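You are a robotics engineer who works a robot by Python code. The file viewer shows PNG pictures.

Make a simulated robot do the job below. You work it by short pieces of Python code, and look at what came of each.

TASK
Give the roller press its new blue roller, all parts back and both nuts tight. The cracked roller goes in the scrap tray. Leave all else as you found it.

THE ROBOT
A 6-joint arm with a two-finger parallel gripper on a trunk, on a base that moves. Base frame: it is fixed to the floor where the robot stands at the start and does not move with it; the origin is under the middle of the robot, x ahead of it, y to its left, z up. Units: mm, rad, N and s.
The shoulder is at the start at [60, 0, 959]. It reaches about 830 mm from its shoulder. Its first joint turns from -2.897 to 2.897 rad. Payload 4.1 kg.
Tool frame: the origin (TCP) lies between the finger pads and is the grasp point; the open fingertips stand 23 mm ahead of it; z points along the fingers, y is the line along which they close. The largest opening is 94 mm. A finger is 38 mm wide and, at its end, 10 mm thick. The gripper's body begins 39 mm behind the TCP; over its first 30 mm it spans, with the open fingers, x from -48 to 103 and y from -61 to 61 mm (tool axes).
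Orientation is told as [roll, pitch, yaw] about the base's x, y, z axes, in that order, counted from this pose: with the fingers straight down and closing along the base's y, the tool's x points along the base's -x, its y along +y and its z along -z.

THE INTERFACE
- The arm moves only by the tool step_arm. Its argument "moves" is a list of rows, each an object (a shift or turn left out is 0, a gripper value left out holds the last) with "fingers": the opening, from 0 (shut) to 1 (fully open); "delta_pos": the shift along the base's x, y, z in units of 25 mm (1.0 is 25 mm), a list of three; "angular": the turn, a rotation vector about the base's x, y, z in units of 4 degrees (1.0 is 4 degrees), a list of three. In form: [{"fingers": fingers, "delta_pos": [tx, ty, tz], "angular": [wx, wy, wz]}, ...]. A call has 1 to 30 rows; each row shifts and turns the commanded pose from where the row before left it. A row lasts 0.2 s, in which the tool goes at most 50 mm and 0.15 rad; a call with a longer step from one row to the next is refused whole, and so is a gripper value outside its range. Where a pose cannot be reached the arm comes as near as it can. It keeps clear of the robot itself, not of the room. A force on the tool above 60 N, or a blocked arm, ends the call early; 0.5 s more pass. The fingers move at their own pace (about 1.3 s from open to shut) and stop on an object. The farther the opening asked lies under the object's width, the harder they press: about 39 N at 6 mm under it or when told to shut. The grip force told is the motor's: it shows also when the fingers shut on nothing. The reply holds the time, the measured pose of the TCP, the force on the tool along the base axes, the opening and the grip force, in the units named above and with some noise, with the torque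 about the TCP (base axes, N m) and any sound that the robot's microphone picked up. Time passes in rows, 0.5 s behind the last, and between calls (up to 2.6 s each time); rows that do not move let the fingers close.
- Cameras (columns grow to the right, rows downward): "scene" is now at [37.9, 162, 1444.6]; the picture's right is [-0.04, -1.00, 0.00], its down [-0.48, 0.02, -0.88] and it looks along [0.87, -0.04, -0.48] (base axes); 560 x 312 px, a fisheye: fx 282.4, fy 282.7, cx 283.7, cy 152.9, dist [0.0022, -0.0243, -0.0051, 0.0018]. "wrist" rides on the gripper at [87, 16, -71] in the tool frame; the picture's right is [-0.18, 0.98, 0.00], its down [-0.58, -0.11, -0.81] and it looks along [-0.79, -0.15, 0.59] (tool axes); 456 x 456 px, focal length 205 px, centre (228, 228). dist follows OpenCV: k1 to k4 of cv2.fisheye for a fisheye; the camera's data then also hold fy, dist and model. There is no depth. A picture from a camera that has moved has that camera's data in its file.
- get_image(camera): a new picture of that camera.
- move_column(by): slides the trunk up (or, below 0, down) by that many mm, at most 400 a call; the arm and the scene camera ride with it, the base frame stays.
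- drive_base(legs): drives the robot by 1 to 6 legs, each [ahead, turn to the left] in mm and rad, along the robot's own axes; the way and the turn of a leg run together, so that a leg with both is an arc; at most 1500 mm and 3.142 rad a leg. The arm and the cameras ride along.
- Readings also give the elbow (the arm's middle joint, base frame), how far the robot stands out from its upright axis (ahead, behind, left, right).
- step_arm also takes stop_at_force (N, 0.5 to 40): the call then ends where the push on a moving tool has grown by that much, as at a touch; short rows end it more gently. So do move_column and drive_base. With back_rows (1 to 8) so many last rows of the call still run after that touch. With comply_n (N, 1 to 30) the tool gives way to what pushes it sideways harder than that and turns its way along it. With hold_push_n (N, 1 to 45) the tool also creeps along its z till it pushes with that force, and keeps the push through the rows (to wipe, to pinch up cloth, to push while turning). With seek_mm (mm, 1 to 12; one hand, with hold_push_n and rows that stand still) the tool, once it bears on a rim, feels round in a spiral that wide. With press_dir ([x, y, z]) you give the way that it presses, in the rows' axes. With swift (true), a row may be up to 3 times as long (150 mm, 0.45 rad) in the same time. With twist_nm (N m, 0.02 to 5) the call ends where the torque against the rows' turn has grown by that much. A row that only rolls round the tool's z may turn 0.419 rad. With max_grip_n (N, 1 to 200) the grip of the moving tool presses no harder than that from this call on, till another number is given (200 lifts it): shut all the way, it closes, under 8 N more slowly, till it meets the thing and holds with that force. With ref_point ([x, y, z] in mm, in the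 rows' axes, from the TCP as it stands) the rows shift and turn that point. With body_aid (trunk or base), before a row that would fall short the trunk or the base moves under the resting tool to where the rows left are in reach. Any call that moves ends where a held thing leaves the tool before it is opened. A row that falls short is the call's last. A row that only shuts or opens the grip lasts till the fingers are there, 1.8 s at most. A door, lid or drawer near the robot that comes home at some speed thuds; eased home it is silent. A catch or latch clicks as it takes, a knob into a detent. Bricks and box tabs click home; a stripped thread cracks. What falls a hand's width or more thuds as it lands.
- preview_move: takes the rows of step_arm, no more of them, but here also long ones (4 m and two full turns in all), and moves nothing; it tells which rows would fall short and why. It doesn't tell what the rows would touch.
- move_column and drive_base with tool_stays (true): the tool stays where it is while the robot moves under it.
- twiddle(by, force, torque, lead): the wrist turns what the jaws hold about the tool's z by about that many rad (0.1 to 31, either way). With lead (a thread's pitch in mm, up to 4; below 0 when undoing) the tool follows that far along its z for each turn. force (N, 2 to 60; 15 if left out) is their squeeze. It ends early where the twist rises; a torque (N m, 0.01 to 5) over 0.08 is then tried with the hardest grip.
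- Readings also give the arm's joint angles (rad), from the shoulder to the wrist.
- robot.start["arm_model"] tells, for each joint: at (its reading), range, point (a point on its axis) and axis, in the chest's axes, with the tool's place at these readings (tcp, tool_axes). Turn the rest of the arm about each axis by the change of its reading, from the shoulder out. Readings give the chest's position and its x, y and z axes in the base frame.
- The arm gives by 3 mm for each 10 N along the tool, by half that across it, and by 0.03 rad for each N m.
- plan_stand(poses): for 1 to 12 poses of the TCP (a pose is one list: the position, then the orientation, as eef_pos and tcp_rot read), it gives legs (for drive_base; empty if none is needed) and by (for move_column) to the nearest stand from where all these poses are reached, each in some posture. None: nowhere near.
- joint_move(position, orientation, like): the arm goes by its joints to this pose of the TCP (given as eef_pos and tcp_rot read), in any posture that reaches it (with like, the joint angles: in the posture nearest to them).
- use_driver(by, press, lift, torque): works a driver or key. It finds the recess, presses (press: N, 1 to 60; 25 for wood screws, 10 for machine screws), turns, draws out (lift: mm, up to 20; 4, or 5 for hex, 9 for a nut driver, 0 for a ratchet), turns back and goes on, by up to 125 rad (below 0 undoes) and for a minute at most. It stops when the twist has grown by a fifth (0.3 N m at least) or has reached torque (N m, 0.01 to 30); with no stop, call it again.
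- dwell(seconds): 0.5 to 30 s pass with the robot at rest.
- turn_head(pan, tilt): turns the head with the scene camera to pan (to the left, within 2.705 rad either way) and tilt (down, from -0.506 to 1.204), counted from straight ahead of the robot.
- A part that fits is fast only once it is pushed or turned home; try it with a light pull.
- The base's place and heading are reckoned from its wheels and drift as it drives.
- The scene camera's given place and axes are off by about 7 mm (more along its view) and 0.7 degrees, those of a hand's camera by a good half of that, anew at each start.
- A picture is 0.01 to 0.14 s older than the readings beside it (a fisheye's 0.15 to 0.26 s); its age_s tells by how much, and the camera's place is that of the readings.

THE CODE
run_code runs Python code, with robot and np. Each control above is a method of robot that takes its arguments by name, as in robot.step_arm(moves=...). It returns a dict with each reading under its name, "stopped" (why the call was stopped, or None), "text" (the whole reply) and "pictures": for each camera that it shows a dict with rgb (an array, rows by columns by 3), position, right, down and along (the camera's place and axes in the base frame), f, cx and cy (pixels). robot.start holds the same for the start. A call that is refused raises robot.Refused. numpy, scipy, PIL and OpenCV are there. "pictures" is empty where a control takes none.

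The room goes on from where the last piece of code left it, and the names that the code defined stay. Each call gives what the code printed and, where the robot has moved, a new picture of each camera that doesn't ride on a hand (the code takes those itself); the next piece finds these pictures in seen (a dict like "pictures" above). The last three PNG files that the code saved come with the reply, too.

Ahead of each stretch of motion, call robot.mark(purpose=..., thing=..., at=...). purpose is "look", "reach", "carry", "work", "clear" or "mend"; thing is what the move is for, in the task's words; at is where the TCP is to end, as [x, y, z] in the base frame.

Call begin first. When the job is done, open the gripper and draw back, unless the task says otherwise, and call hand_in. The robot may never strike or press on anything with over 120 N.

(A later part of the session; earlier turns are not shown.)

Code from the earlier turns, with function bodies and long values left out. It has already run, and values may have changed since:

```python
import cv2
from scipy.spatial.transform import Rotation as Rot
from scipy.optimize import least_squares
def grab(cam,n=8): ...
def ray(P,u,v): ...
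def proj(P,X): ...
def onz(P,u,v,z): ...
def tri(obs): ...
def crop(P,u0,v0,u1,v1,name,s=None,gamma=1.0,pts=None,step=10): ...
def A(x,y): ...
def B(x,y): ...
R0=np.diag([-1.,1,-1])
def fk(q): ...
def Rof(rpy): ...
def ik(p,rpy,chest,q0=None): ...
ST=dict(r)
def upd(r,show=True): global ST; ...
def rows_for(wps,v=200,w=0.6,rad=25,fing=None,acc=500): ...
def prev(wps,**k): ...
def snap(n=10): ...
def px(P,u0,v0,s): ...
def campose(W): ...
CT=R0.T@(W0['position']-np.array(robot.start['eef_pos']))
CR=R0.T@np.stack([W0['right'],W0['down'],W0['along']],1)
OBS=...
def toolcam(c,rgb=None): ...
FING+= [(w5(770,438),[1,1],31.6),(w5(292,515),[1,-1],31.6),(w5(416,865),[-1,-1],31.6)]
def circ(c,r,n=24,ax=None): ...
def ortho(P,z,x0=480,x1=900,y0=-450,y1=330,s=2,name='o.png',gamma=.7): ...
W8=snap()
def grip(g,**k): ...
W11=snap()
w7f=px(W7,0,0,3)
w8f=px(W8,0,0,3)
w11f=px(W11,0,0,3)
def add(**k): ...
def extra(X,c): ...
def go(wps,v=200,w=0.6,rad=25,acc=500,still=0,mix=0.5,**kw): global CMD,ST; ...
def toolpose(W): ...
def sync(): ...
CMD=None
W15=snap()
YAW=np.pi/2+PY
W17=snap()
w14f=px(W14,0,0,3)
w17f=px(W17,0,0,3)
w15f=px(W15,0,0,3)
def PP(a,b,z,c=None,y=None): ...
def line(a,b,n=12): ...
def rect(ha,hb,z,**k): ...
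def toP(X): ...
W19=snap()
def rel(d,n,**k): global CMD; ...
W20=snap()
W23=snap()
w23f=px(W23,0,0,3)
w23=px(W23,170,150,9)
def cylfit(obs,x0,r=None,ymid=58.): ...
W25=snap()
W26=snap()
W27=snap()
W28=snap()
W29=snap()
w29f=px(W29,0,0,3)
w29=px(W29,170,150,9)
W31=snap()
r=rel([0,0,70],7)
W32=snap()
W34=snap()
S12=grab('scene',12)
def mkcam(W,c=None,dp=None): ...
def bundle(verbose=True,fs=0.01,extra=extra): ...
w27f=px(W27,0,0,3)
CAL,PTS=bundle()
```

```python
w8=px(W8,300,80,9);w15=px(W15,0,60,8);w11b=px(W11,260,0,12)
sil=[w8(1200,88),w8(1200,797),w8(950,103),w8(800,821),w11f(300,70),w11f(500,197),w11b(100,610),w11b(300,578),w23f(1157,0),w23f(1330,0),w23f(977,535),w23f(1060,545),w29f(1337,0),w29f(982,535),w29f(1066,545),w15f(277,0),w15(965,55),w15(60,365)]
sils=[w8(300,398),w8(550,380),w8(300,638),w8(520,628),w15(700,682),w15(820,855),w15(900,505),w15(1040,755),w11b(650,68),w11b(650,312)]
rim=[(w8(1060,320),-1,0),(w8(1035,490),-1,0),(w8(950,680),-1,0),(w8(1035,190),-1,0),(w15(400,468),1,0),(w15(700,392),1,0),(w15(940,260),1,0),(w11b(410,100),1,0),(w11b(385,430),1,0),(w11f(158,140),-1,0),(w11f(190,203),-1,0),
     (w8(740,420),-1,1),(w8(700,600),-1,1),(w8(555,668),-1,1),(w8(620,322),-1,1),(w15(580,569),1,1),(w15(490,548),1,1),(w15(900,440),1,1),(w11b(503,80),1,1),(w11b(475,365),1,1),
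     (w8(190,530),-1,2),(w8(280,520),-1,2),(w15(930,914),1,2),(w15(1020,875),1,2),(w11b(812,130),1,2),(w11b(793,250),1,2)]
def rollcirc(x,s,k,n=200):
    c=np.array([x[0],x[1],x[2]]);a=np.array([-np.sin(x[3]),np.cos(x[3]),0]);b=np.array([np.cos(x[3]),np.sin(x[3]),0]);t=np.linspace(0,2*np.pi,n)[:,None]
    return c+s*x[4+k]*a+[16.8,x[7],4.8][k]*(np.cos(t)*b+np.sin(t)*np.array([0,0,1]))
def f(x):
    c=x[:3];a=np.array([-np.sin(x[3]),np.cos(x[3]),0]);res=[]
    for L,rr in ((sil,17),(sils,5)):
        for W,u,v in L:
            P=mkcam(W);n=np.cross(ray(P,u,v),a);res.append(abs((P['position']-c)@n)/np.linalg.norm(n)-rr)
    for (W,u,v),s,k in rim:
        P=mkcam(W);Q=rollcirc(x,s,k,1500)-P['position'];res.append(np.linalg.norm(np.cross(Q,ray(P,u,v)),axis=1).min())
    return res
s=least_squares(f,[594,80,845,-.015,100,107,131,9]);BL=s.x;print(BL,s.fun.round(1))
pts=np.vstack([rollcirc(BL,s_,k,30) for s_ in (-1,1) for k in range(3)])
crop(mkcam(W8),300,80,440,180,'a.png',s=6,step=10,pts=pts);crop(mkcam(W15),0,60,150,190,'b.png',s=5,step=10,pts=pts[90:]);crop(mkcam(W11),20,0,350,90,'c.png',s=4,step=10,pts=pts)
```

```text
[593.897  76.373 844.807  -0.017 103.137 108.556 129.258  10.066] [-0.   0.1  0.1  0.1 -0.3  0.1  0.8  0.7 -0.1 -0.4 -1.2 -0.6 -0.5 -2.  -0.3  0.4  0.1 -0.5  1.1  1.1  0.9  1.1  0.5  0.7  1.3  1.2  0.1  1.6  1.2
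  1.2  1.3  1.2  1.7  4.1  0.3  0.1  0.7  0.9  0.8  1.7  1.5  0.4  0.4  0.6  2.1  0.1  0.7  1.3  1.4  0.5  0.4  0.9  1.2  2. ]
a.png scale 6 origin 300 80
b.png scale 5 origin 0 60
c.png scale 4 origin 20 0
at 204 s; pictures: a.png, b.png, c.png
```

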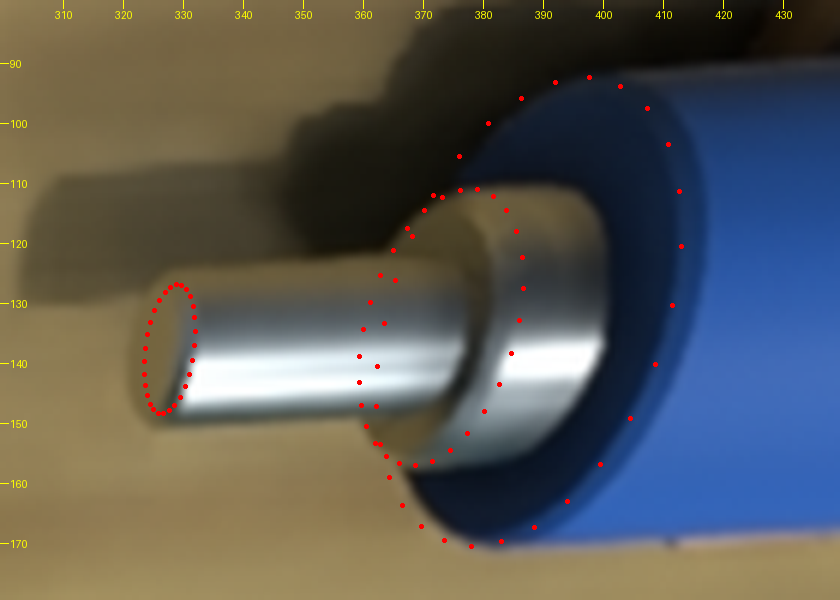

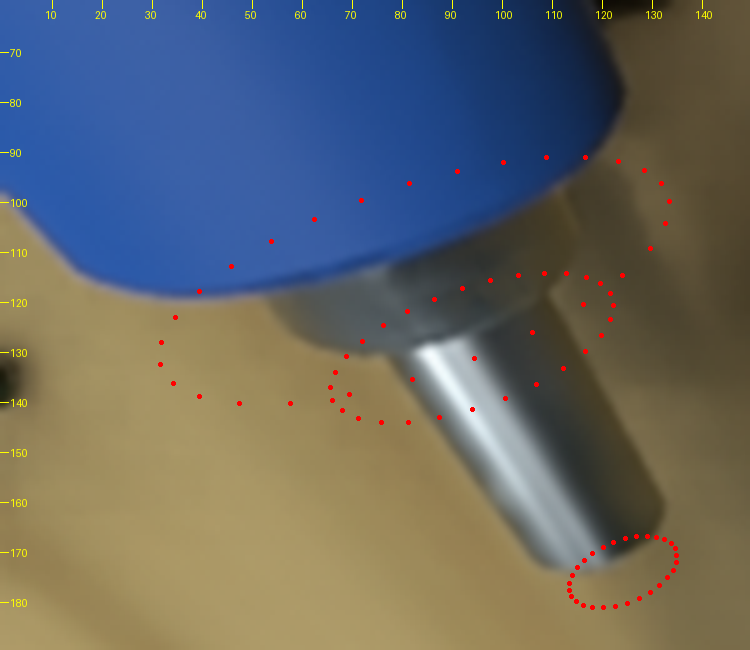

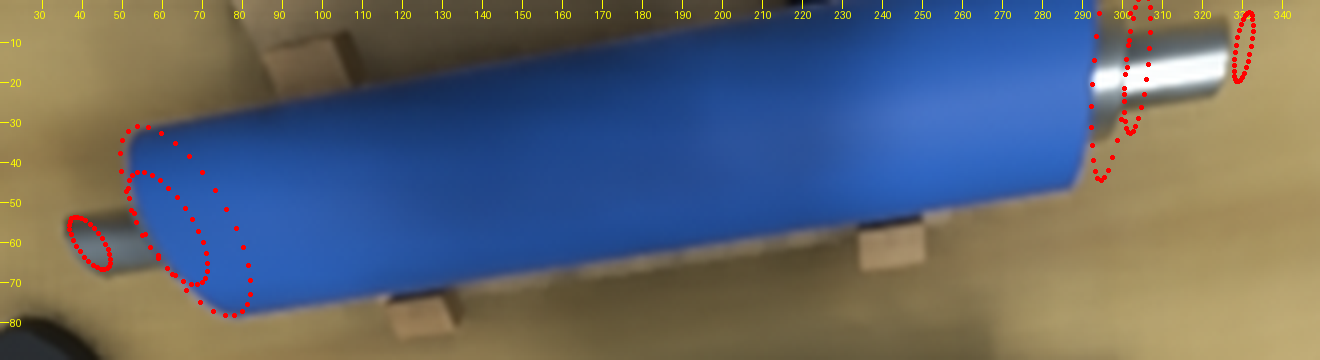

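```python
def rollcirc(x,s,k,n=200):
    c=np.array([x[0],x[1],x[2]]);a=np.array([-np.sin(x[3]),np.cos(x[3]),0]);b=np.array([np.cos(x[3]),np.sin(x[3]),0]);t=np.linspace(0,2*np.pi,n)[:,None]
    return c+s*x[4+k]*a+[17,x[7],5.8][k]*(np.cos(t)*b+np.sin(t)*np.array([0,0,1]))
def frol(x):
    c=x[:3];a=np.array([-np.sin(x[3]),np.cos(x[3]),0]);res=[]
    for L,rr in ((sil,17),(sils,6)):
        for W,u,v in L:
            P=mkcam(W);n=np.cross(ray(P,u,v),a);res.append(abs((P['position']-c)@n)/np.linalg.norm(n)-rr)
    for (W,u,v),s,k in rim:
        P=mkcam(W);Q=rollcirc(x,s,k,3000)-P['position'];res.append(np.linalg.norm(np.cross(Q,ray(P,u,v)),axis=1).min())
    return res
s=least_squares(frol,[594,74,845,-.017,99,107,128,10],loss='soft_l1',f_scale=.4);BL=s.x;print(BL,s.fun.round(1))
pts=np.vstack([rollcirc(BL,s_,k,30) for s_ in (-1,1) for k in range(3)])
crop(mkcam(W8),300,80,440,180,'a.png',s=6,step=10,pts=pts);crop(mkcam(W15),0,60,150,190,'b.png',s=5,step=10,pts=pts[90:]);crop(mkcam(W11),20,0,350,90,'c.png',s=4,step=10,pts=pts)
```

```text
[593.978  73.957 844.516  -0.017  99.539 107.207 127.598   9.233] [-0.   0.1  0.1  0.2 -0.2  0.1  0.7  0.7 -0.4 -0.2 -1.4 -0.4 -0.2 -2.2 -0.   0.3  0.1 -0.4  0.1  0.1 -0.1  0.1 -0.4 -0.2  0.2  0.1 -0.8  0.5  0.4
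  0.3  0.5  0.4  0.   0.3  0.2  0.   0.3  0.1  0.2  0.2  0.   0.2  0.2  0.2  0.1  0.1  0.2  0.   0.2  0.1  0.3  0.3  0.2  0.4]
a.png scale 6 origin 300 80
b.png scale 5 origin 0 60
c.png scale 4 origin 20 0
at 204 s; pictures: a.png, b.png, c.png
```

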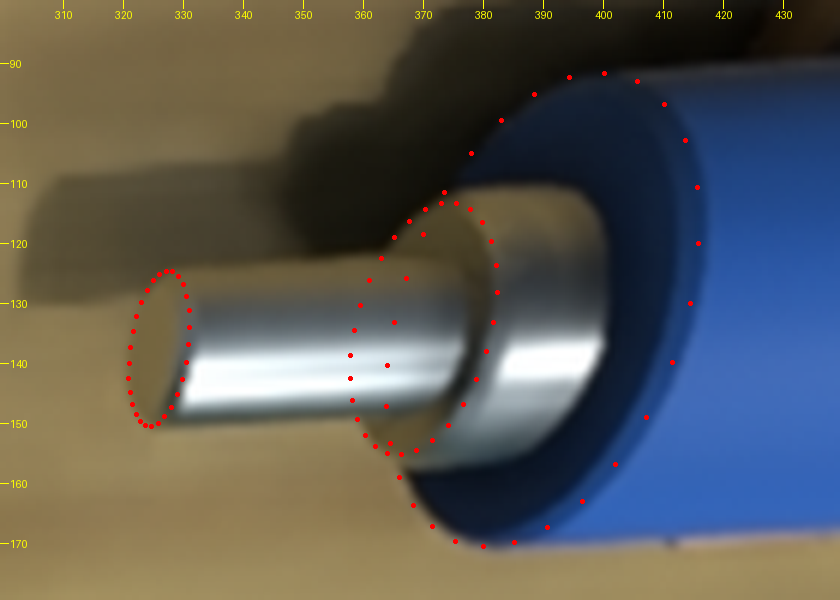

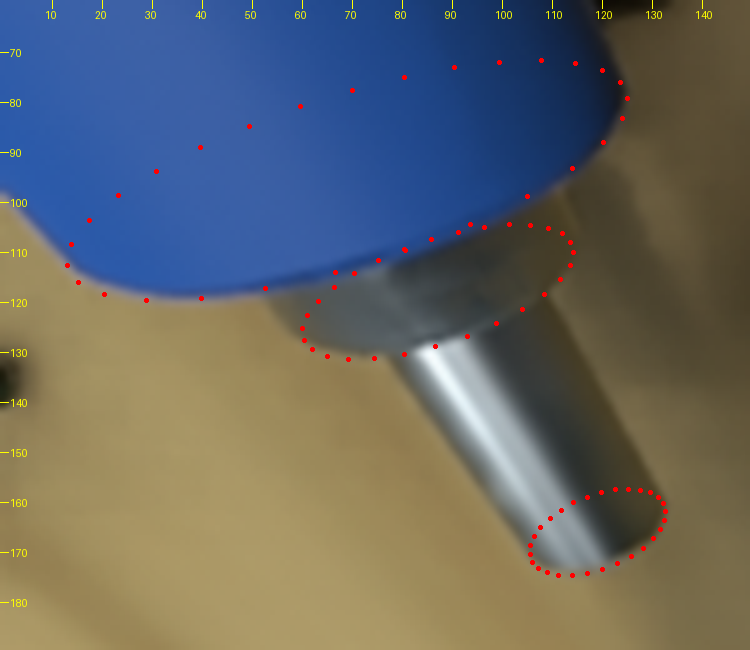

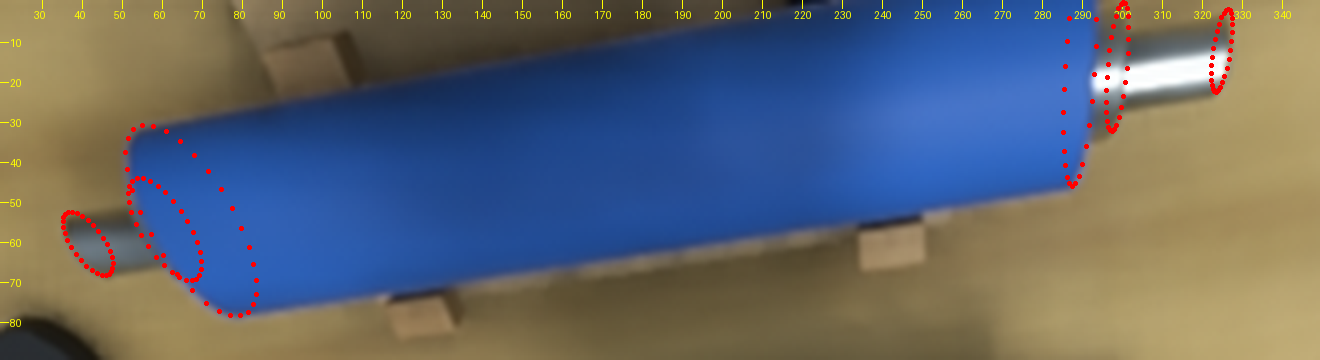

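```python
BY=np.pi/2-0.017
robot.mark(purpose='reach',thing='blue roller',at=[594.3,80,857])
p,e=sync()
go([([p[0],p[1],915],e),([660,-300,965],0.1,52),([594.3,80,965],BY,52),([594.3,80,905],BY)],v=220,w=0.7,rad=35)
W35=snap();S13=grab('scene',12)
pts=np.vstack([rollcirc(BL,1,k,30) for k in range(3)])
crop(mkcam(W35),0,0,456,300,'a.png',s=3,gamma=.8,step=20,pts=pts)
crop(S13,305,40,485,200,'b.png',s=6,gamma=.7)
```

```text
{'stopped': None, 't': 207.4, 'eef_pos': [591.9, 78.7, 904.8], 'tcp_rot': [-0.002, 0.0, 1.557], 'force': [-0.6, 0.1, -0.5], 'ft_torque': [0.02, 0.02, 0.02], 'finger_gap': 52.2, 'gripper_force': 0.1, 'joint angles': [-0.229, 0.106, 0.0, 2.143, 0.0, 0.892, -1.326]}
  >> joints allow a turn about the tool's z of: [4.189, -1.571]
  settled [592.069  79.444 904.972] [-0.001 -0.     1.557]
a.png scale 3 origin 0 0
b.png scale 6 origin 305 40
at 207 s; pictures: scene, a.png, b.png
```

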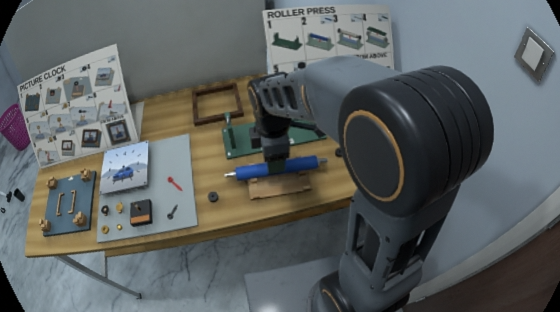

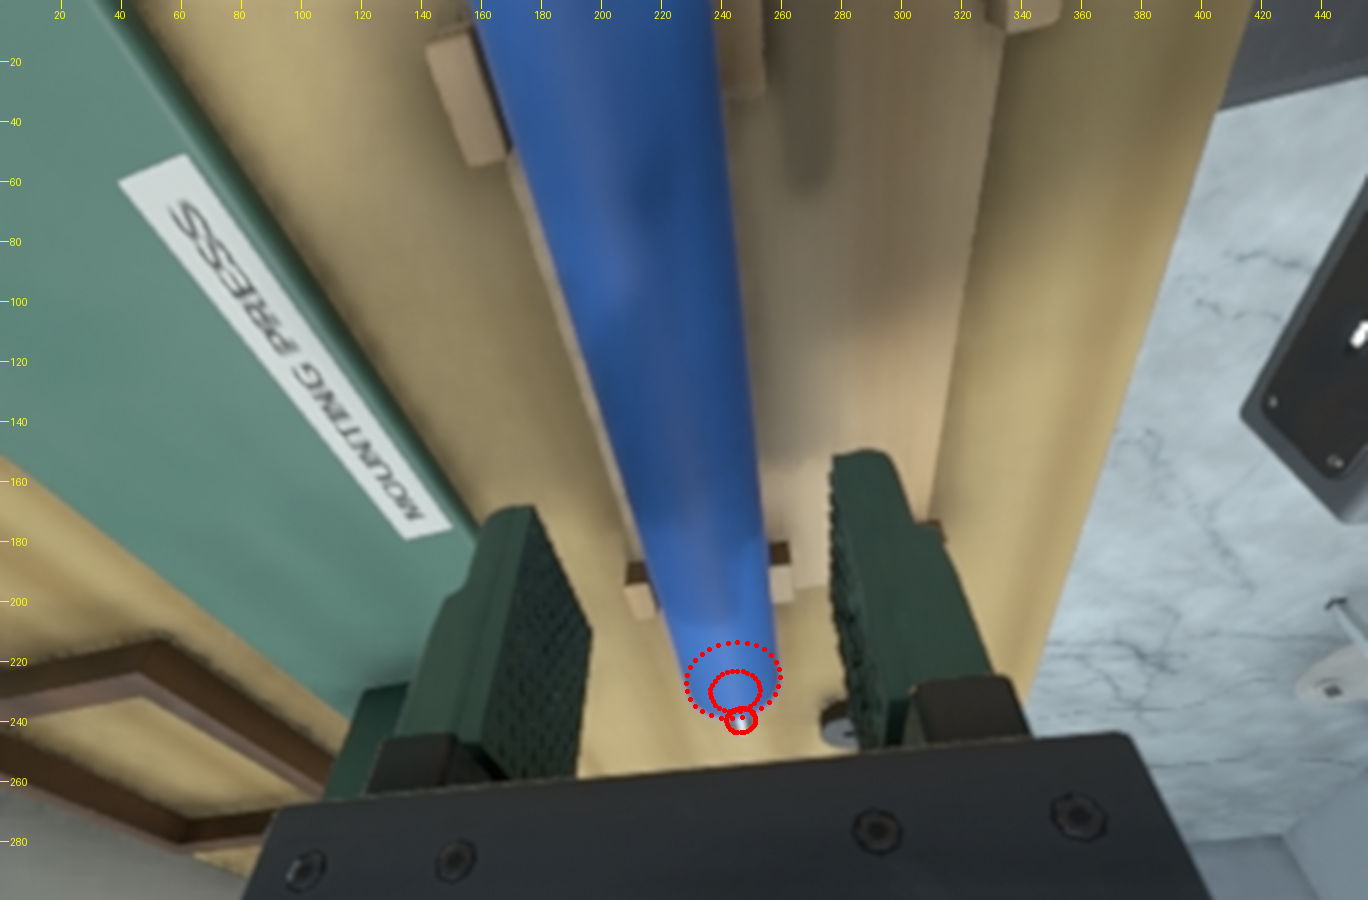

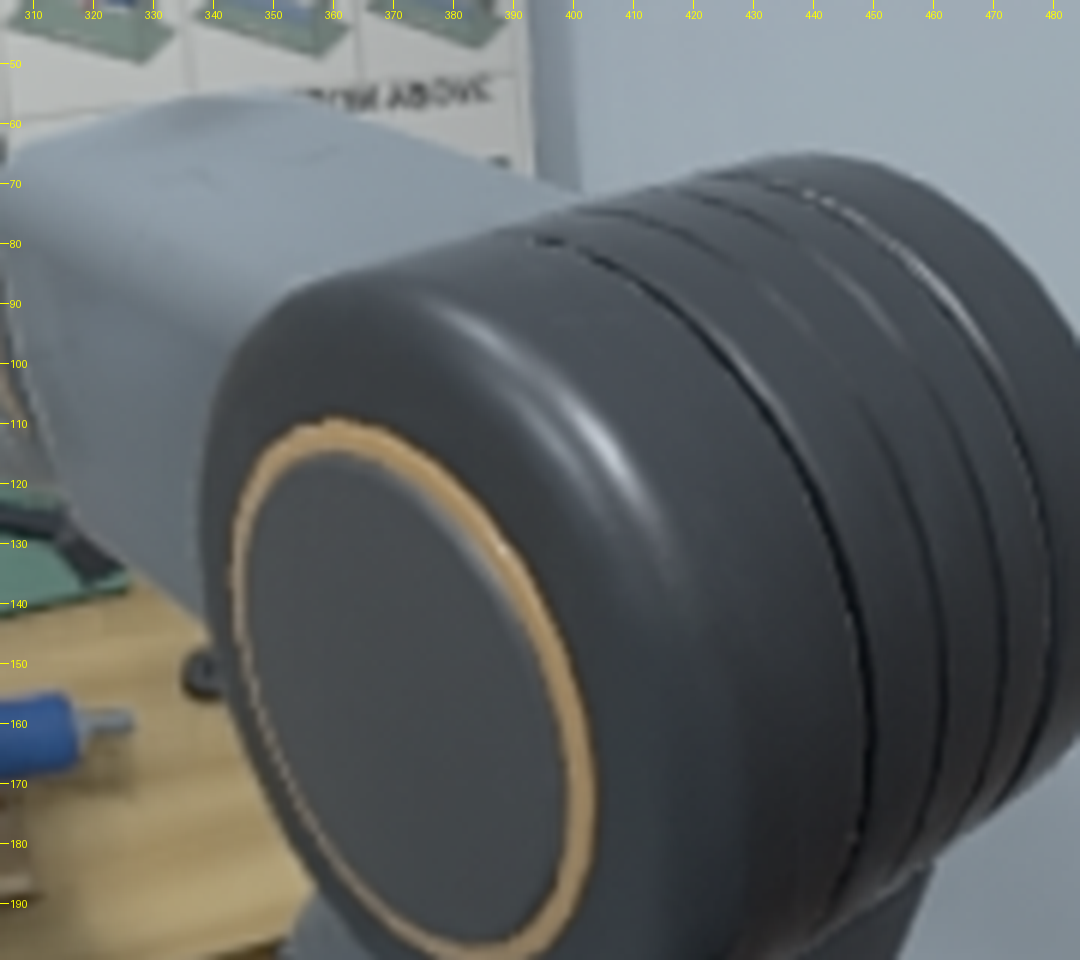

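```python
go([([594.2,80,857],BY)],v=90)
grip(0)
W36=snap()
crop(W36,0,0,456,300,'a.png',s=3,gamma=.8,step=20)
crop(W32,0,0,456,300,'b.png',s=3,gamma=.8,step=20)
```

```text
{'stopped': None, 't': 208.5, 'eef_pos': [595.8, 79.3, 856.5], 'tcp_rot': [-0.002, 0.0, 1.556], 'force': [-0.5, -0.2, -0.4], 'ft_torque': [0.05, -0.01, 0.03], 'finger_gap': 52.2, 'gripper_force': 0.1, 'joint angles': [-0.225, 0.216, 0.0, 2.178, 0.0, 0.749, -1.328]}
  >> joints allow a turn about the tool's z of: [4.189, -1.571]
  settled [596.345  79.771 856.758] [-0.001  0.     1.555]
{'stopped': None, 't': 209.7, 'eef_pos': [595.3, 79.4, 857.0], 'tcp_rot': [-0.002, 0.0, 1.556], 'force': [-1.9, 0.0, 0.6], 'ft_torque': [0.02, 0.06, 0.0], 'finger_gap': 33.3, 'gripper_force': 39.1, 'joint angles': [-0.227, 0.215, 0.0, 2.178, -0.002, 0.749, -1.326]}
  >> mean force: [-0.6, -0.15, 0.19]
  >> joints allow a turn about the tool's z of: [4.189, -1.571]
a.png scale 3 origin 0 0
b.png scale 3 origin 0 0
at 210 s; pictures: scene, a.png, b.png
```

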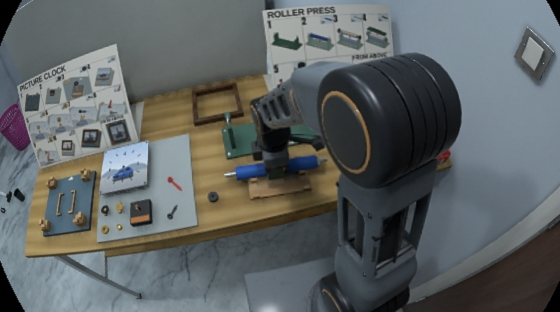

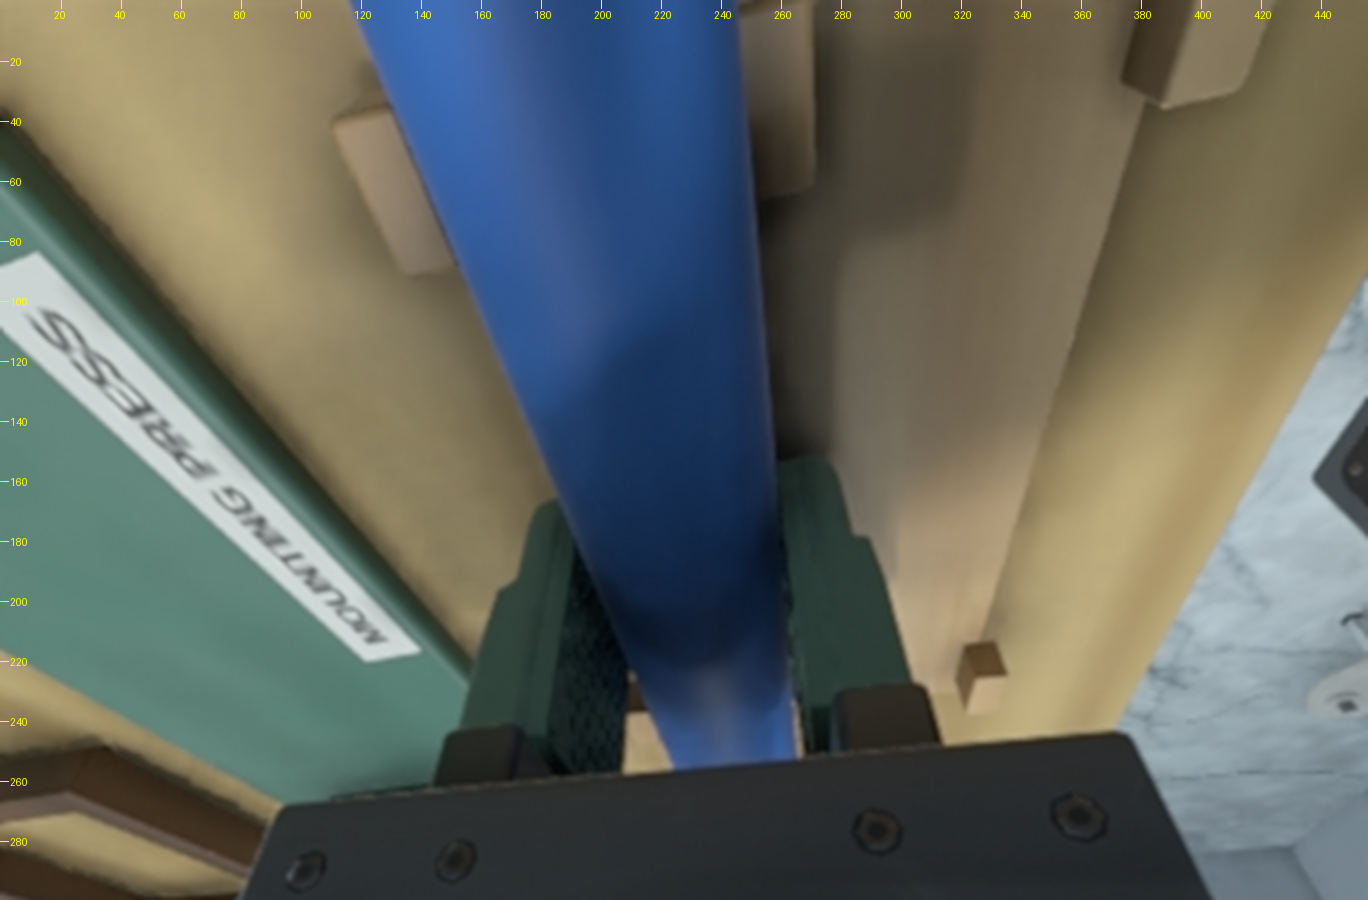

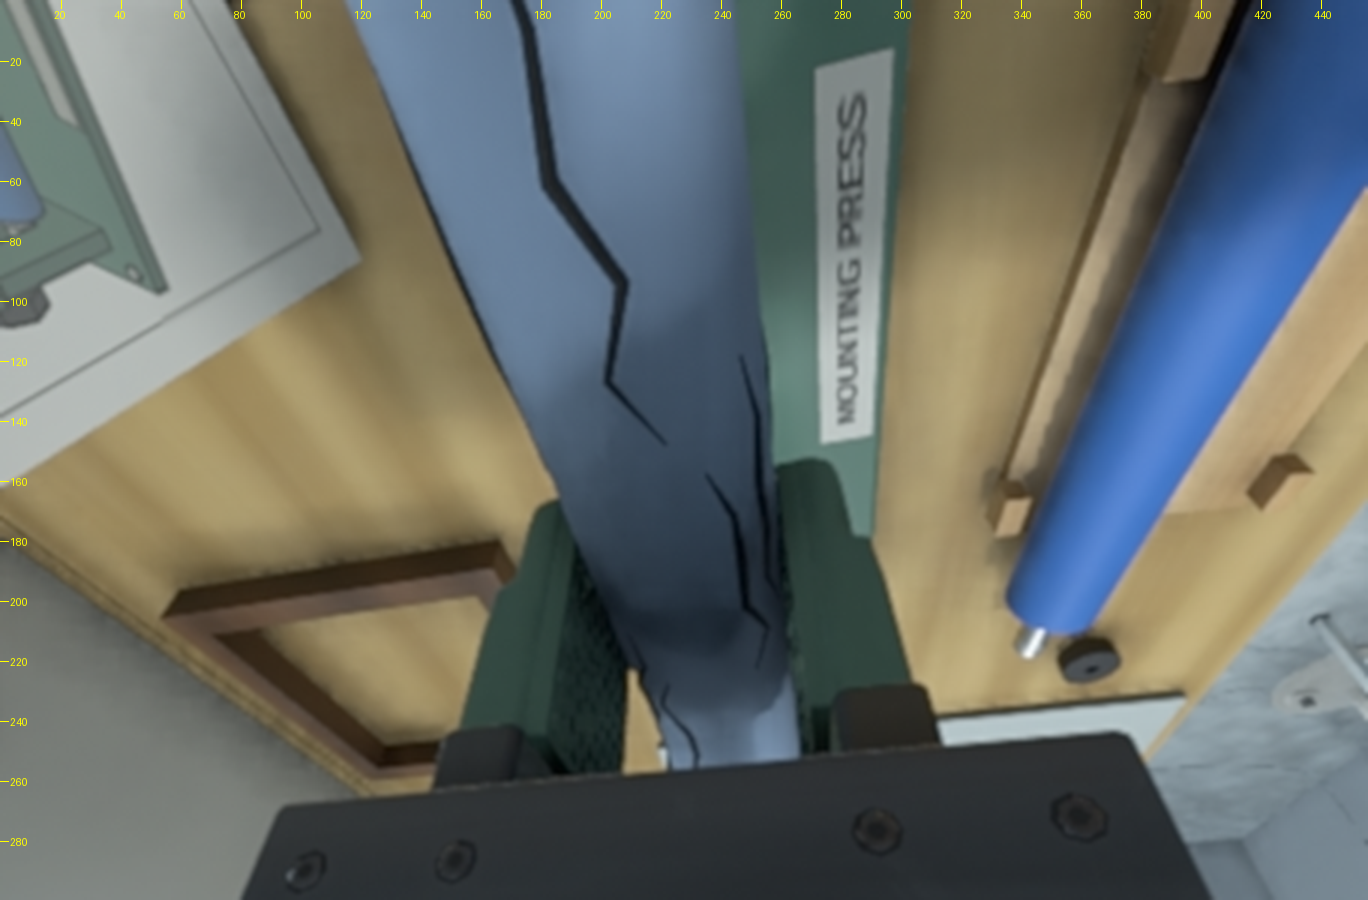

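```python
F=lambda W:px(W,0,0,3)
add(lab1=[F(W35)(117,183),F(W32)(814,68),F(W31)(863,171),F(W26)(815,104),F(W25)(836,153)],
    lab3=[F(W35)(186,154),F(W36)(38,252),F(W32)(894,47),F(W31)(979,145),F(W26)(893,85),F(W25)(928,132),F(W19)(886,72),F(W20)(861,45)],
    lab2=[F(W35)(453,527),F(W36)(422,651),F(W32)(873,435),F(W31)(914,590),F(W26)(871,456),F(W25)(891,523),F(W19)(867,439),F(W20)(852,388)],
    lab4=[F(W35)(407,541),F(W36)(367,663),F(W32)(820,444)],
    signC=[F(W32)(363,261),F(W31)(244,401),F(W26)(369,284),F(W25)(325,345),F(W19)(374,268)],
    nut2=[F(W32)(1092,670),F(W26)(1089,682),F(W19)(1082,668),F(W20)(1056,615)],
    matF=[F(W32)(1186,695),F(W26)(1183,708),F(W19)(1174,696),F(W20)(1145,645)],
    frameC=[F(W32)(160,617),F(W31)(52,766),F(W26)(166,628),F(W25)(122,694),F(W19)(172,613),F(W20)(214,557),F(W17)(219,563),F(W23)(214,561),F(W29)(196,563)],screwL=F(W19)(838,617))
OBS['screwL'].pop(2)
CAL,PTS=bundle(False)
def vpose(W):
    P=mkcam(W);return P['p'],Rot.from_matrix(P['R']@R0.T).as_euler('xyz')
s=least_squares(frol,BL,loss='soft_l1',f_scale=.4);BL=s.x;print(BL)
for k in ('screwR','screwL','screwBL','upr','uprL','studL','nutR','nutL','lab1','lab4','plateFR','plateBL'): print(k,toP(PTS[k]).round(1),end='; ')
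print()
for n,W in dict(W19=W19,W20=W20,W25=W25,W26=W26,W31=W31,W32=W32,W35=W35,W36=W36).items(): print(n,*vpose(W),toP(vpose(W)[0]),W['dp'][:3])
P=mkcam(W36);print('roller centre in tool',P['R'].T@(BL[:3]-P['p']))
```

```text
cost 79.53965708950577 547 250 cal [-2.627 -2.441 -0.232] [-0.847 -4.061 -0.073 -1.298] [-0.954  1.061  0.024] sd [0.485 0.245 0.811] [1.503 1.549 1.144 3.003]
[593.893  73.964 844.791  -0.019  99.502 107.211 127.635   9.26 ]
screwR [ -43.6 -129.7  832.5]; screwL [-43.4 130.3 832.5]; screwBL [ 42.8 130.  832.9]; upr [ -30.1 -109.   830.9]; uprL [-30.1 120.1 831.8]; studL [-18.4 115.4 939.7]; nutR [  17.4 -114.7  935.3]; nutL [-19.1 115.5 936.8]; lab1 [-35.2 -45.  830.9]; lab4 [-35.1  45.9 830.9]; plateFR [ -26.8 -126.4  920.9]; plateBL [ 26.3 126.1 922.4]; 
W19 [723.851  60.384 947.86 ] [-0.001  0.003  1.629] [  0.284   2.271 947.86 ] [-0.227  0.005 -0.187]
W20 [724.747  59.363 983.765] [0.001 0.002 1.628] [  1.119   1.2   983.765] [-0.019 -0.122 -0.139]
W25 [723.482  58.655 906.263] [-0.005 -0.001  1.628] [ -0.185   0.566 906.263] [ 0.113 -0.119 -0.548]
W26 [723.577  59.177 939.858] [-0.005  0.     1.627] [ -0.06    1.082 939.858] [-0.042 -0.403 -0.411]
W31 [722.67   64.336 872.845] [ 0.    -0.     1.626] [ -0.664   6.285 872.845] [ 0.015 -0.063 -0.306]
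W32 [724.337  64.203 942.664] [ 0.    -0.001  1.624] [  0.993   6.055 942.664] [ 0.321 -0.11   0.192]
W35 [592.168  79.54  905.325] [-0.001 -0.     1.556] [-130.053   29.093  905.325] [ 0.057 -0.09   0.31 ]
W36 [595.286  79.563 857.208] [-0.001  0.001  1.556] [-126.939   28.934  857.208] [-0.074 -0.44   0.212]
roller centre in tool [ 5.613  1.327 12.419]
at 210 s; pictures: none, as the robot has not moved
```

```python
SP=np.array([PTS[k] for k in ('sn1','sn2','sa1','sp1','sp4','sp5','sp6','signC')]);SC=SP.mean(0);SN=np.linalg.svd(SP-SC)[2][2]
def gray(W):
    g=cv2.cvtColor(W['rgb'].astype(np.float32),cv2.COLOR_RGB2GRAY);g=np.log(g+15);g=g-cv2.GaussianBlur(g,(0,0),5)
    return np.clip(128+g*200,0,255).astype(np.uint8)
def feats(Wr):
    P=mkcam(Wr);c=cv2.goodFeaturesToTrack(gray(Wr),500,0.01,4)[:,0];out=[]
    for u,v in c:
        if v>262 or v<7 or u<7 or u>449 or (135<u<322 and v>145) or (v>237 and u>135): continue
        X=onz(P,u,v,830.9);q=toP(X)
        if -54<q[0]<-33 and abs(q[1])<48: out.append((u,v,X));continue
        d=ray(P,u,v);Y=P['position']+d*((SC-P['position'])@SN)/(d@SN)
        if u<125 and v<150 and Y[2]>824 and Y[1]<36 and u<108+.42*v-14: out.append((u,v,Y));continue
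        if u<135 and v>175 and X[0]>790 and X[1]>95: out.append((u,v,X));continue
        if u>322 and X[1]>226 and X[0]>470: out.append((u,v,X))
    return out
def locate(W,Wr,name='l.png'):
    fs=feats(Wr);X=np.array([f[2] for f in fs]);a=np.array([f[:2] for f in fs],np.float32)
    W.pop('dp',None);b0=proj(mkcam(W),X).astype(np.float32)
    b,st,er=cv2.calcOpticalFlowPyrLK(gray(Wr),gray(W),a[:,None],b0[:,None].copy(),winSize=(11,11),maxLevel=1,flags=cv2.OPTFLOW_USE_INITIAL_FLOW)
    b=b[:,0];ok=(st[:,0]==1)&(er[:,0]<9)
    for it in range(2):
        f=lambda d:np.r_[((proj(mkcam(W,None,d),X[ok])-b[ok])/.25).ravel(),d/np.array([.7,.7,.7,.002,.002,.002])]
        s=least_squares(f,np.zeros(6),loss='soft_l1',x_scale=[1,1,1,.002,.002,.002]);e=np.linalg.norm(proj(mkcam(W,None,s.x),X)-b,axis=1);ok&=e<.7
    W['dp']=s.x;p,r_=vpose(W)
    print('located',ok.sum(),'of',len(ok),'rms',np.sqrt(np.mean(e[ok]**2)).round(2),'dp',s.x[:3],'pose',p,(r_*1000).round(1),'press',toP(p))
    crop(mkcam(W),0,0,456,300,name,s=3,gamma=.8,step=20,pts=X[ok]);return p,r_
T=PP(-0.35,5.8,873)
robot.mark(purpose='carry',thing='blue roller',at=T.tolist())
go([([595,79.6,992],BY),([T[0],T[1],992],1.628),([T[0],T[1],942],1.628)],v=170,rad=22)
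W37=snap();locate(W37,W32);S14=grab('scene',12)
crop(S14,205,70,345,170,'b.png',s=9,gamma=.7)
```

```text
{'stopped': None, 't': 212.3, 'eef_pos': [723.4, 63.6, 941.0], 'tcp_rot': [0.004, -0.002, 1.624], 'force': [0.9, 0.6, -3.6], 'ft_torque': [0.03, 0.01, -0.02], 'finger_gap': 33.3, 'gripper_force': 39.2, 'joint angles': [-0.133, 0.424, 0.0, 1.587, 0.002, 1.134, -1.491]}
  >> joints allow a turn about the tool's z of: [4.363, -1.396]
  settled [723.691  63.349 940.914] [ 0.005 -0.002  1.623]
located 80 of 109 rms 0.16 dp [ 0.298  0.211 -0.561] pose [724.061  63.498 940.331] [   5.8   -1.6 1623.7] press [  0.676   5.367 940.331]
l.png scale 3 origin 0 0
b.png scale 9 origin 205 70
at 212 s; pictures: scene, l.png, b.png
```

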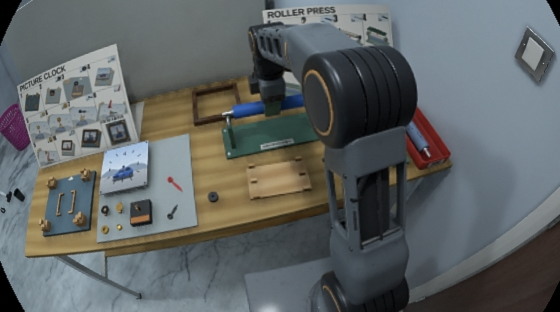

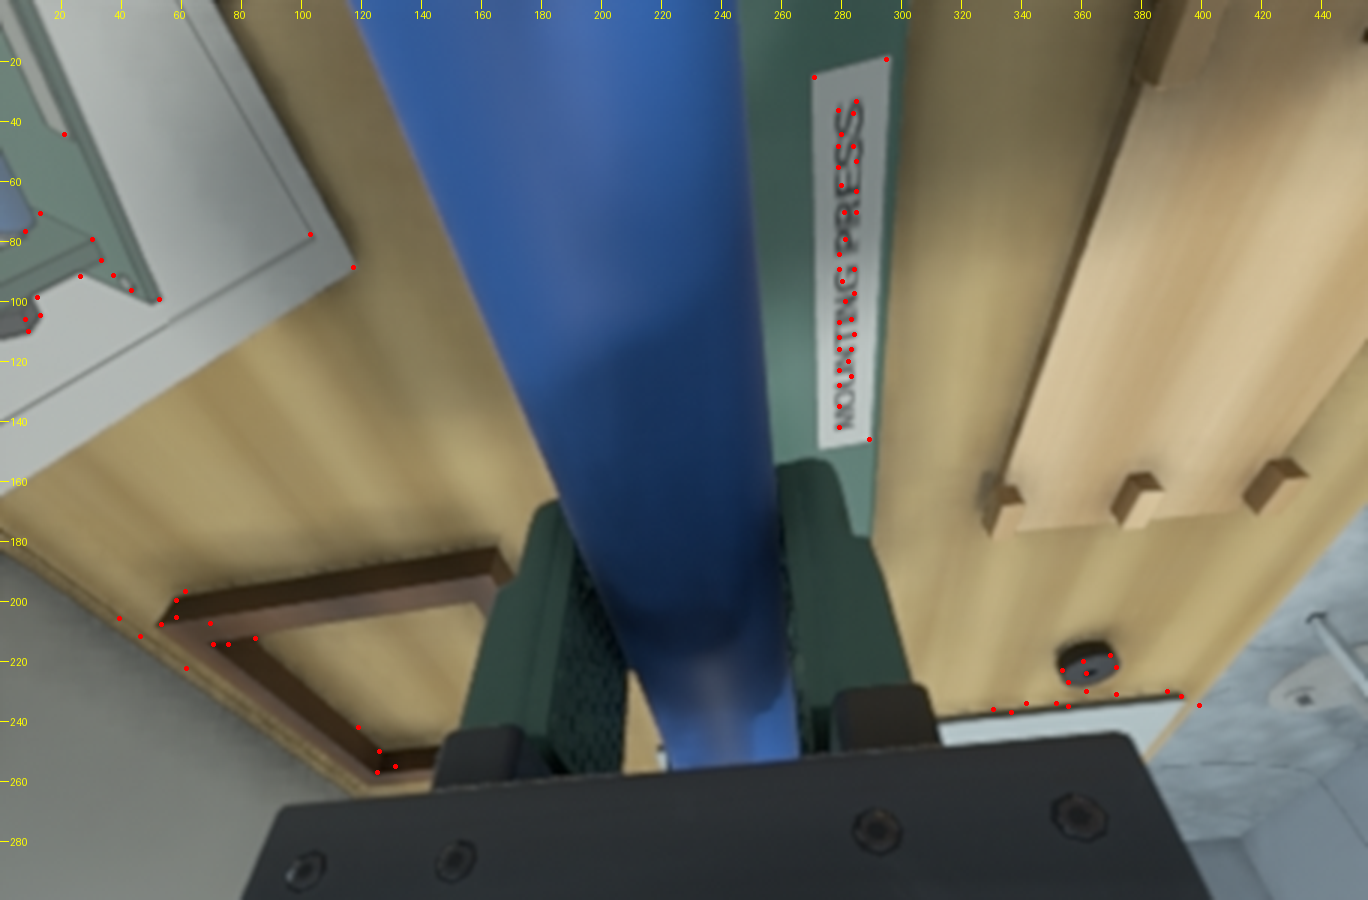

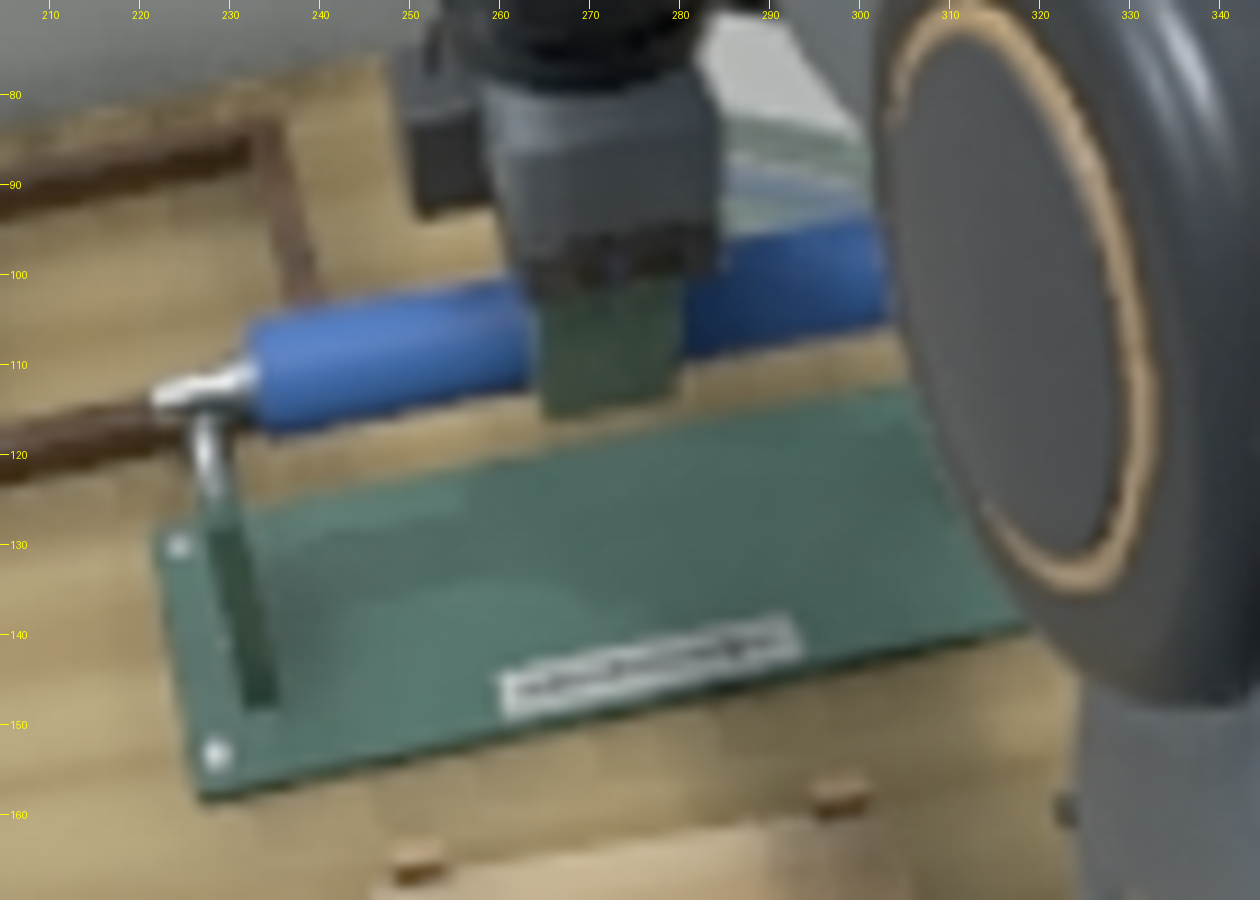

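```python
def down(dxy,drot,dz,step=4.5,**k):
    global CMD
    n=int(np.ceil(abs(dz)/step));rows=[{'delta_pos':[0,0,dz/n/25]} for _ in range(n)]
    rows[0]={'delta_pos':[dxy[0]/25,dxy[1]/25,dz/n/25],'angular':(np.array(drot)/np.radians(4)).tolist()}
    r=upd(robot.step_arm(moves=rows,**k));CMD=None;return r
down([-0.7,0.4],[-0.005,0.001,0.003],-72,stop_at_force=6)
W38=snap();locate(W38,W31 if ST['eef_pos'][2]<900 else W32);S15=grab('scene',12)
crop(S15,205,70,345,170,'b.png',s=9,gamma=.7)
```

```text
{'stopped': "stopped in row 16: the force on the tool changed by as much as was asked; the commanded pose now lies on the row's line, as far along as the tool got", 't': 216.3, 'eef_pos': [723.0, 64.4, 871.5], 'tcp_rot': [0.006, 0.002, 1.634], 'force': [0.4, -1.3, -2.6], 'ft_torque': [0.18, -0.01, 0.01], 'finger_gap': 33.3, 'gripper_force': 39.0, 'joint angles': [-0.136, 0.513, 0.0, 1.669, -0.002, 0.967, -1.494]}
  >> joints allow a turn about the tool's z of: [4.363, -1.396]
  >> stopped in row 16: the force on the tool changed by as much as was asked; the commanded pose now lies on the row's line, as far along as the tool got
located 38 of 65 rms 0.19 dp [-0.027 -0.495  0.739] pose [723.331  64.338 872.835] [   8.5    1.3 1633.7] press [ -0.003   6.249 872.835]
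l.png scale 3 origin 0 0
b.png scale 9 origin 205 70
at 216 s; pictures: scene, l.png, b.png
```

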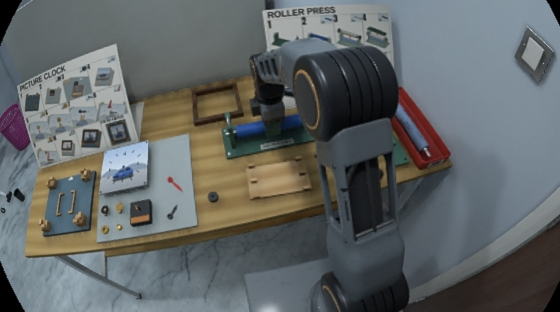

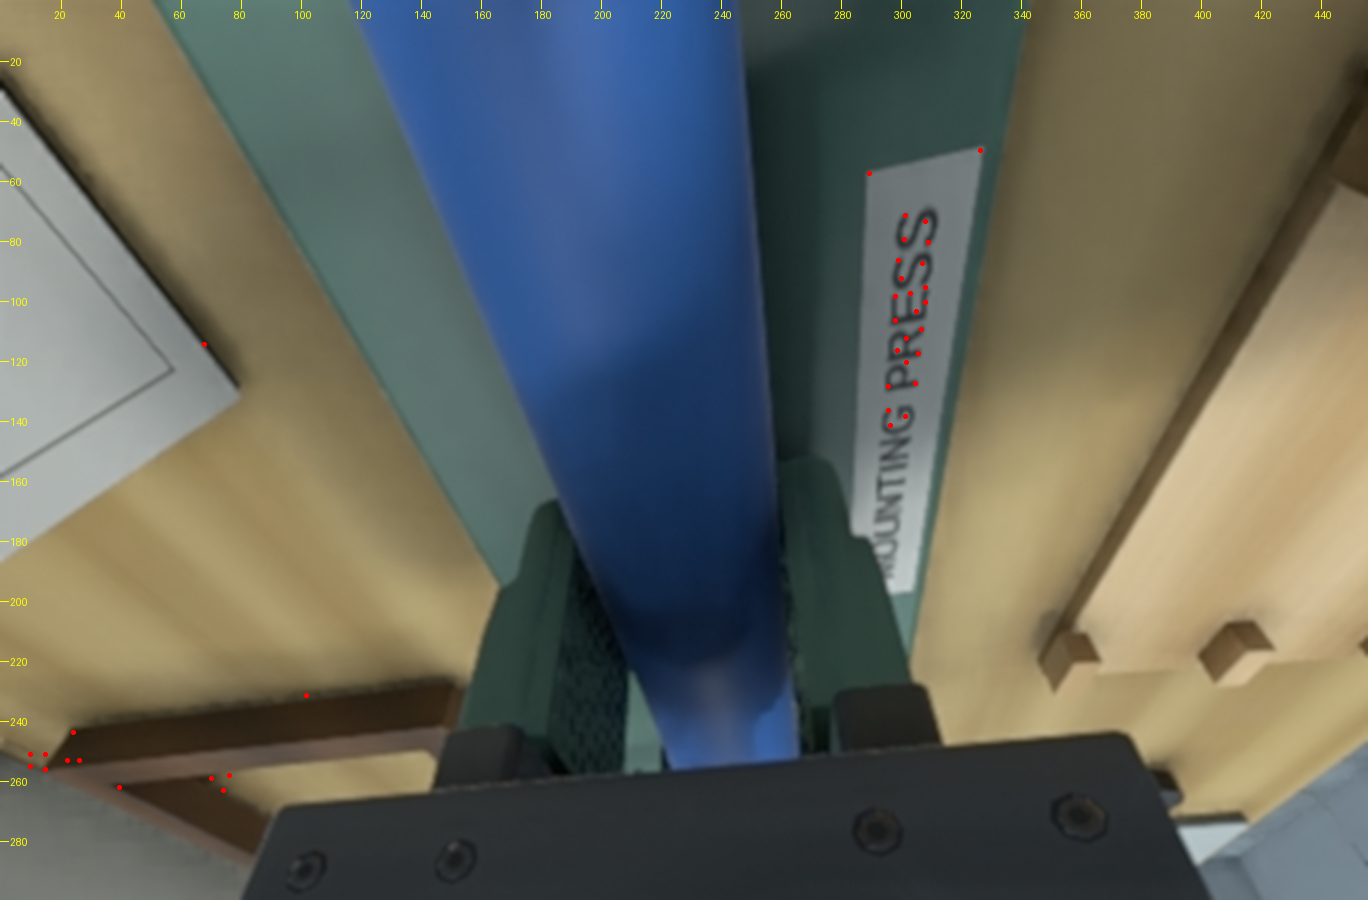

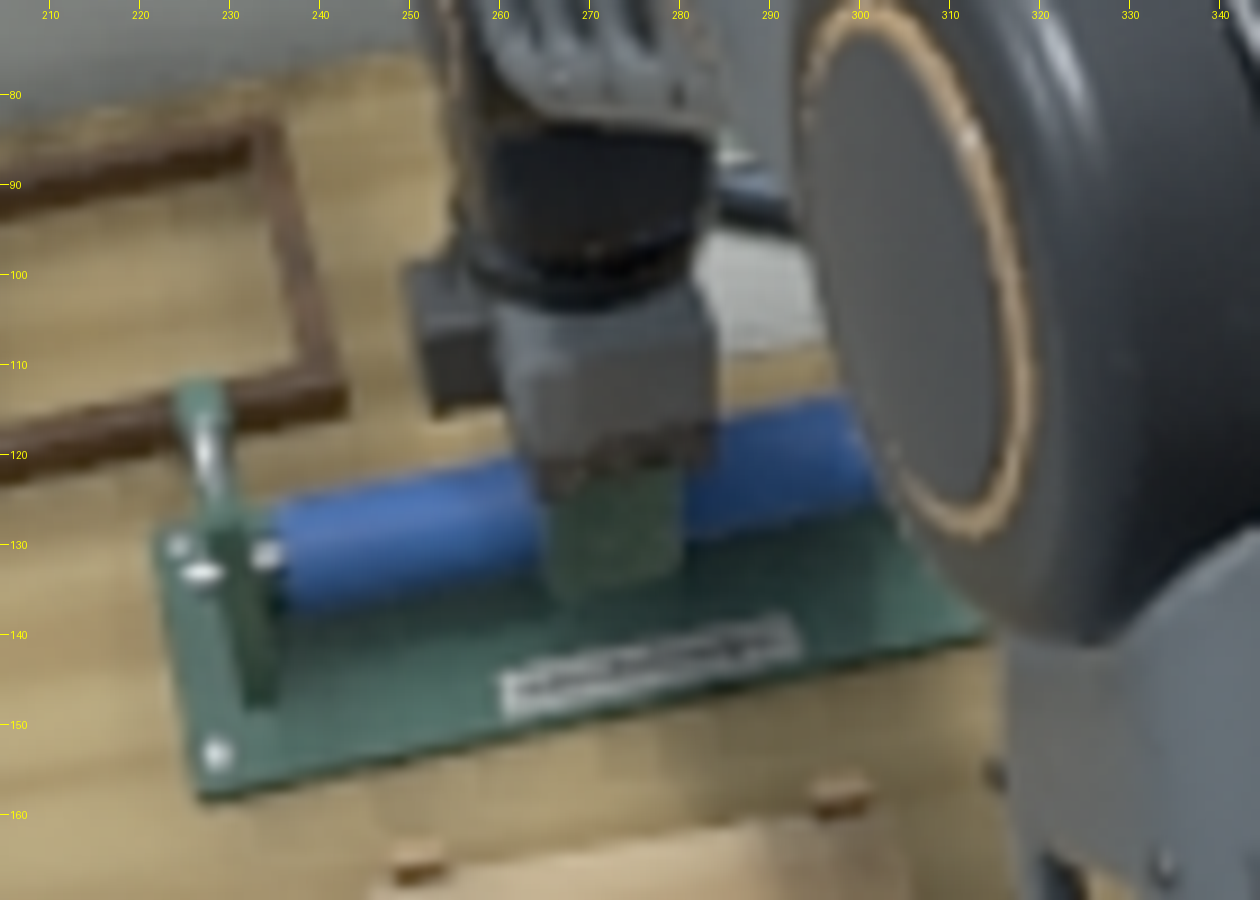

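```python
def edges(W,rows=(5,40,80,120,150),rng=((90,215),(235,290))):
    g=W['rgb'].astype(float);out=[]
    for v in rows:
        d=np.linalg.norm(np.diff(g[v],axis=0),axis=1)
        for a,b in rng:
            i=a+np.argmax(d[a:b]);w_=d[i-2:i+3];out.append((W,float((np.arange(i-2,i+3)+.5)@w_/w_.sum()),v))
    return out
def inhand(obs):
    T=toolcam(CAL)
    def f(x):
        c=np.array([0,x[0],x[1]]);a=np.array([1,x[2],x[3]])
        return [abs((T['position']-c)@n)/np.linalg.norm(n)-17 for n in [np.cross(ray(T,u,v),a) for W,u,v in obs]]
    s=least_squares(f,[0,12,0,0],loss='soft_l1',f_scale=.2);print('in tool: y,z,dy/dx,dz/dx',s.x,s.fun.round(1));return s.x
for W in (W26,W27,W28): inhand(edges(W))
robot.mark(purpose='clear',thing='blue roller',at=[723.2,64.3,990])
grip(50)
robot.mark(purpose='reach',thing='white roller',at=[658.4,-154,854])
p,e=sync()
go([([p[0],p[1],1005],e),([658.4,-154,1000],0.1,50),([658.4,-154,905],0.058)],v=220,w=0.7,rad=35)
W39=snap();S16=grab('scene',12)
crop(W39,0,0,456,300,'a.png',s=3,gamma=.7,step=20)
crop(S16,205,70,425,200,'b.png',s=7,gamma=.7)
```

```text
in tool: y,z,dy/dx,dz/dx [ 21.784 -43.635  -0.302   0.773] [-0.   0.1 -0.  -1.9  0.   2.8  0.1 -2.2 -0.1  0.1]
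in tool: y,z,dy/dx,dz/dx [ 0.441 10.386 -0.002  0.011] [ 0.   0.  -0.   0.   0.  -0.1  0.  -0.  -0.   0.1]
in tool: y,z,dy/dx,dz/dx [ 8.988 12.258 -0.001  0.013] [-0.   0.1  0.  -0.  -0.  -0.   0.  -0.   0.   0. ]
{'stopped': None, 't': 217.1, 'eef_pos': [723.1, 64.6, 871.5], 'tcp_rot': [0.006, 0.002, 1.634], 'force': [-0.3, 0.8, -0.1], 'ft_torque': [0.0, 0.0, -0.01], 'finger_gap': 50.4, 'gripper_force': 0.0, 'joint angles': [-0.136, 0.513, 0.0, 1.669, -0.002, 0.965, -1.494]}
  >> mean force: [-0.03, -0.15, -0.76]
  >> joints allow a turn about the tool's z of: [4.363, -1.396]
{'stopped': None, 't': 221.2, 'eef_pos': [656.8, -153.2, 906.9], 'tcp_rot': [0.0, 0.008, 0.053], 'force': [-0.2, 0.3, 1.0], 'ft_torque': [0.02, 0.0, -0.02], 'finger_gap': 50.4, 'gripper_force': 0.1, 'joint angles': [0.356, 0.346, 0.0, 1.815, -0.005, 0.986, -0.403]}
  >> joints allow a turn about the tool's z of: [3.316, -2.618]
  settled [ 657.276 -153.744  906.329] [-0.     0.007  0.053]
a.png scale 3 origin 0 0
b.png scale 7 origin 205 70
at 221 s; pictures: scene, a.png, b.png
```

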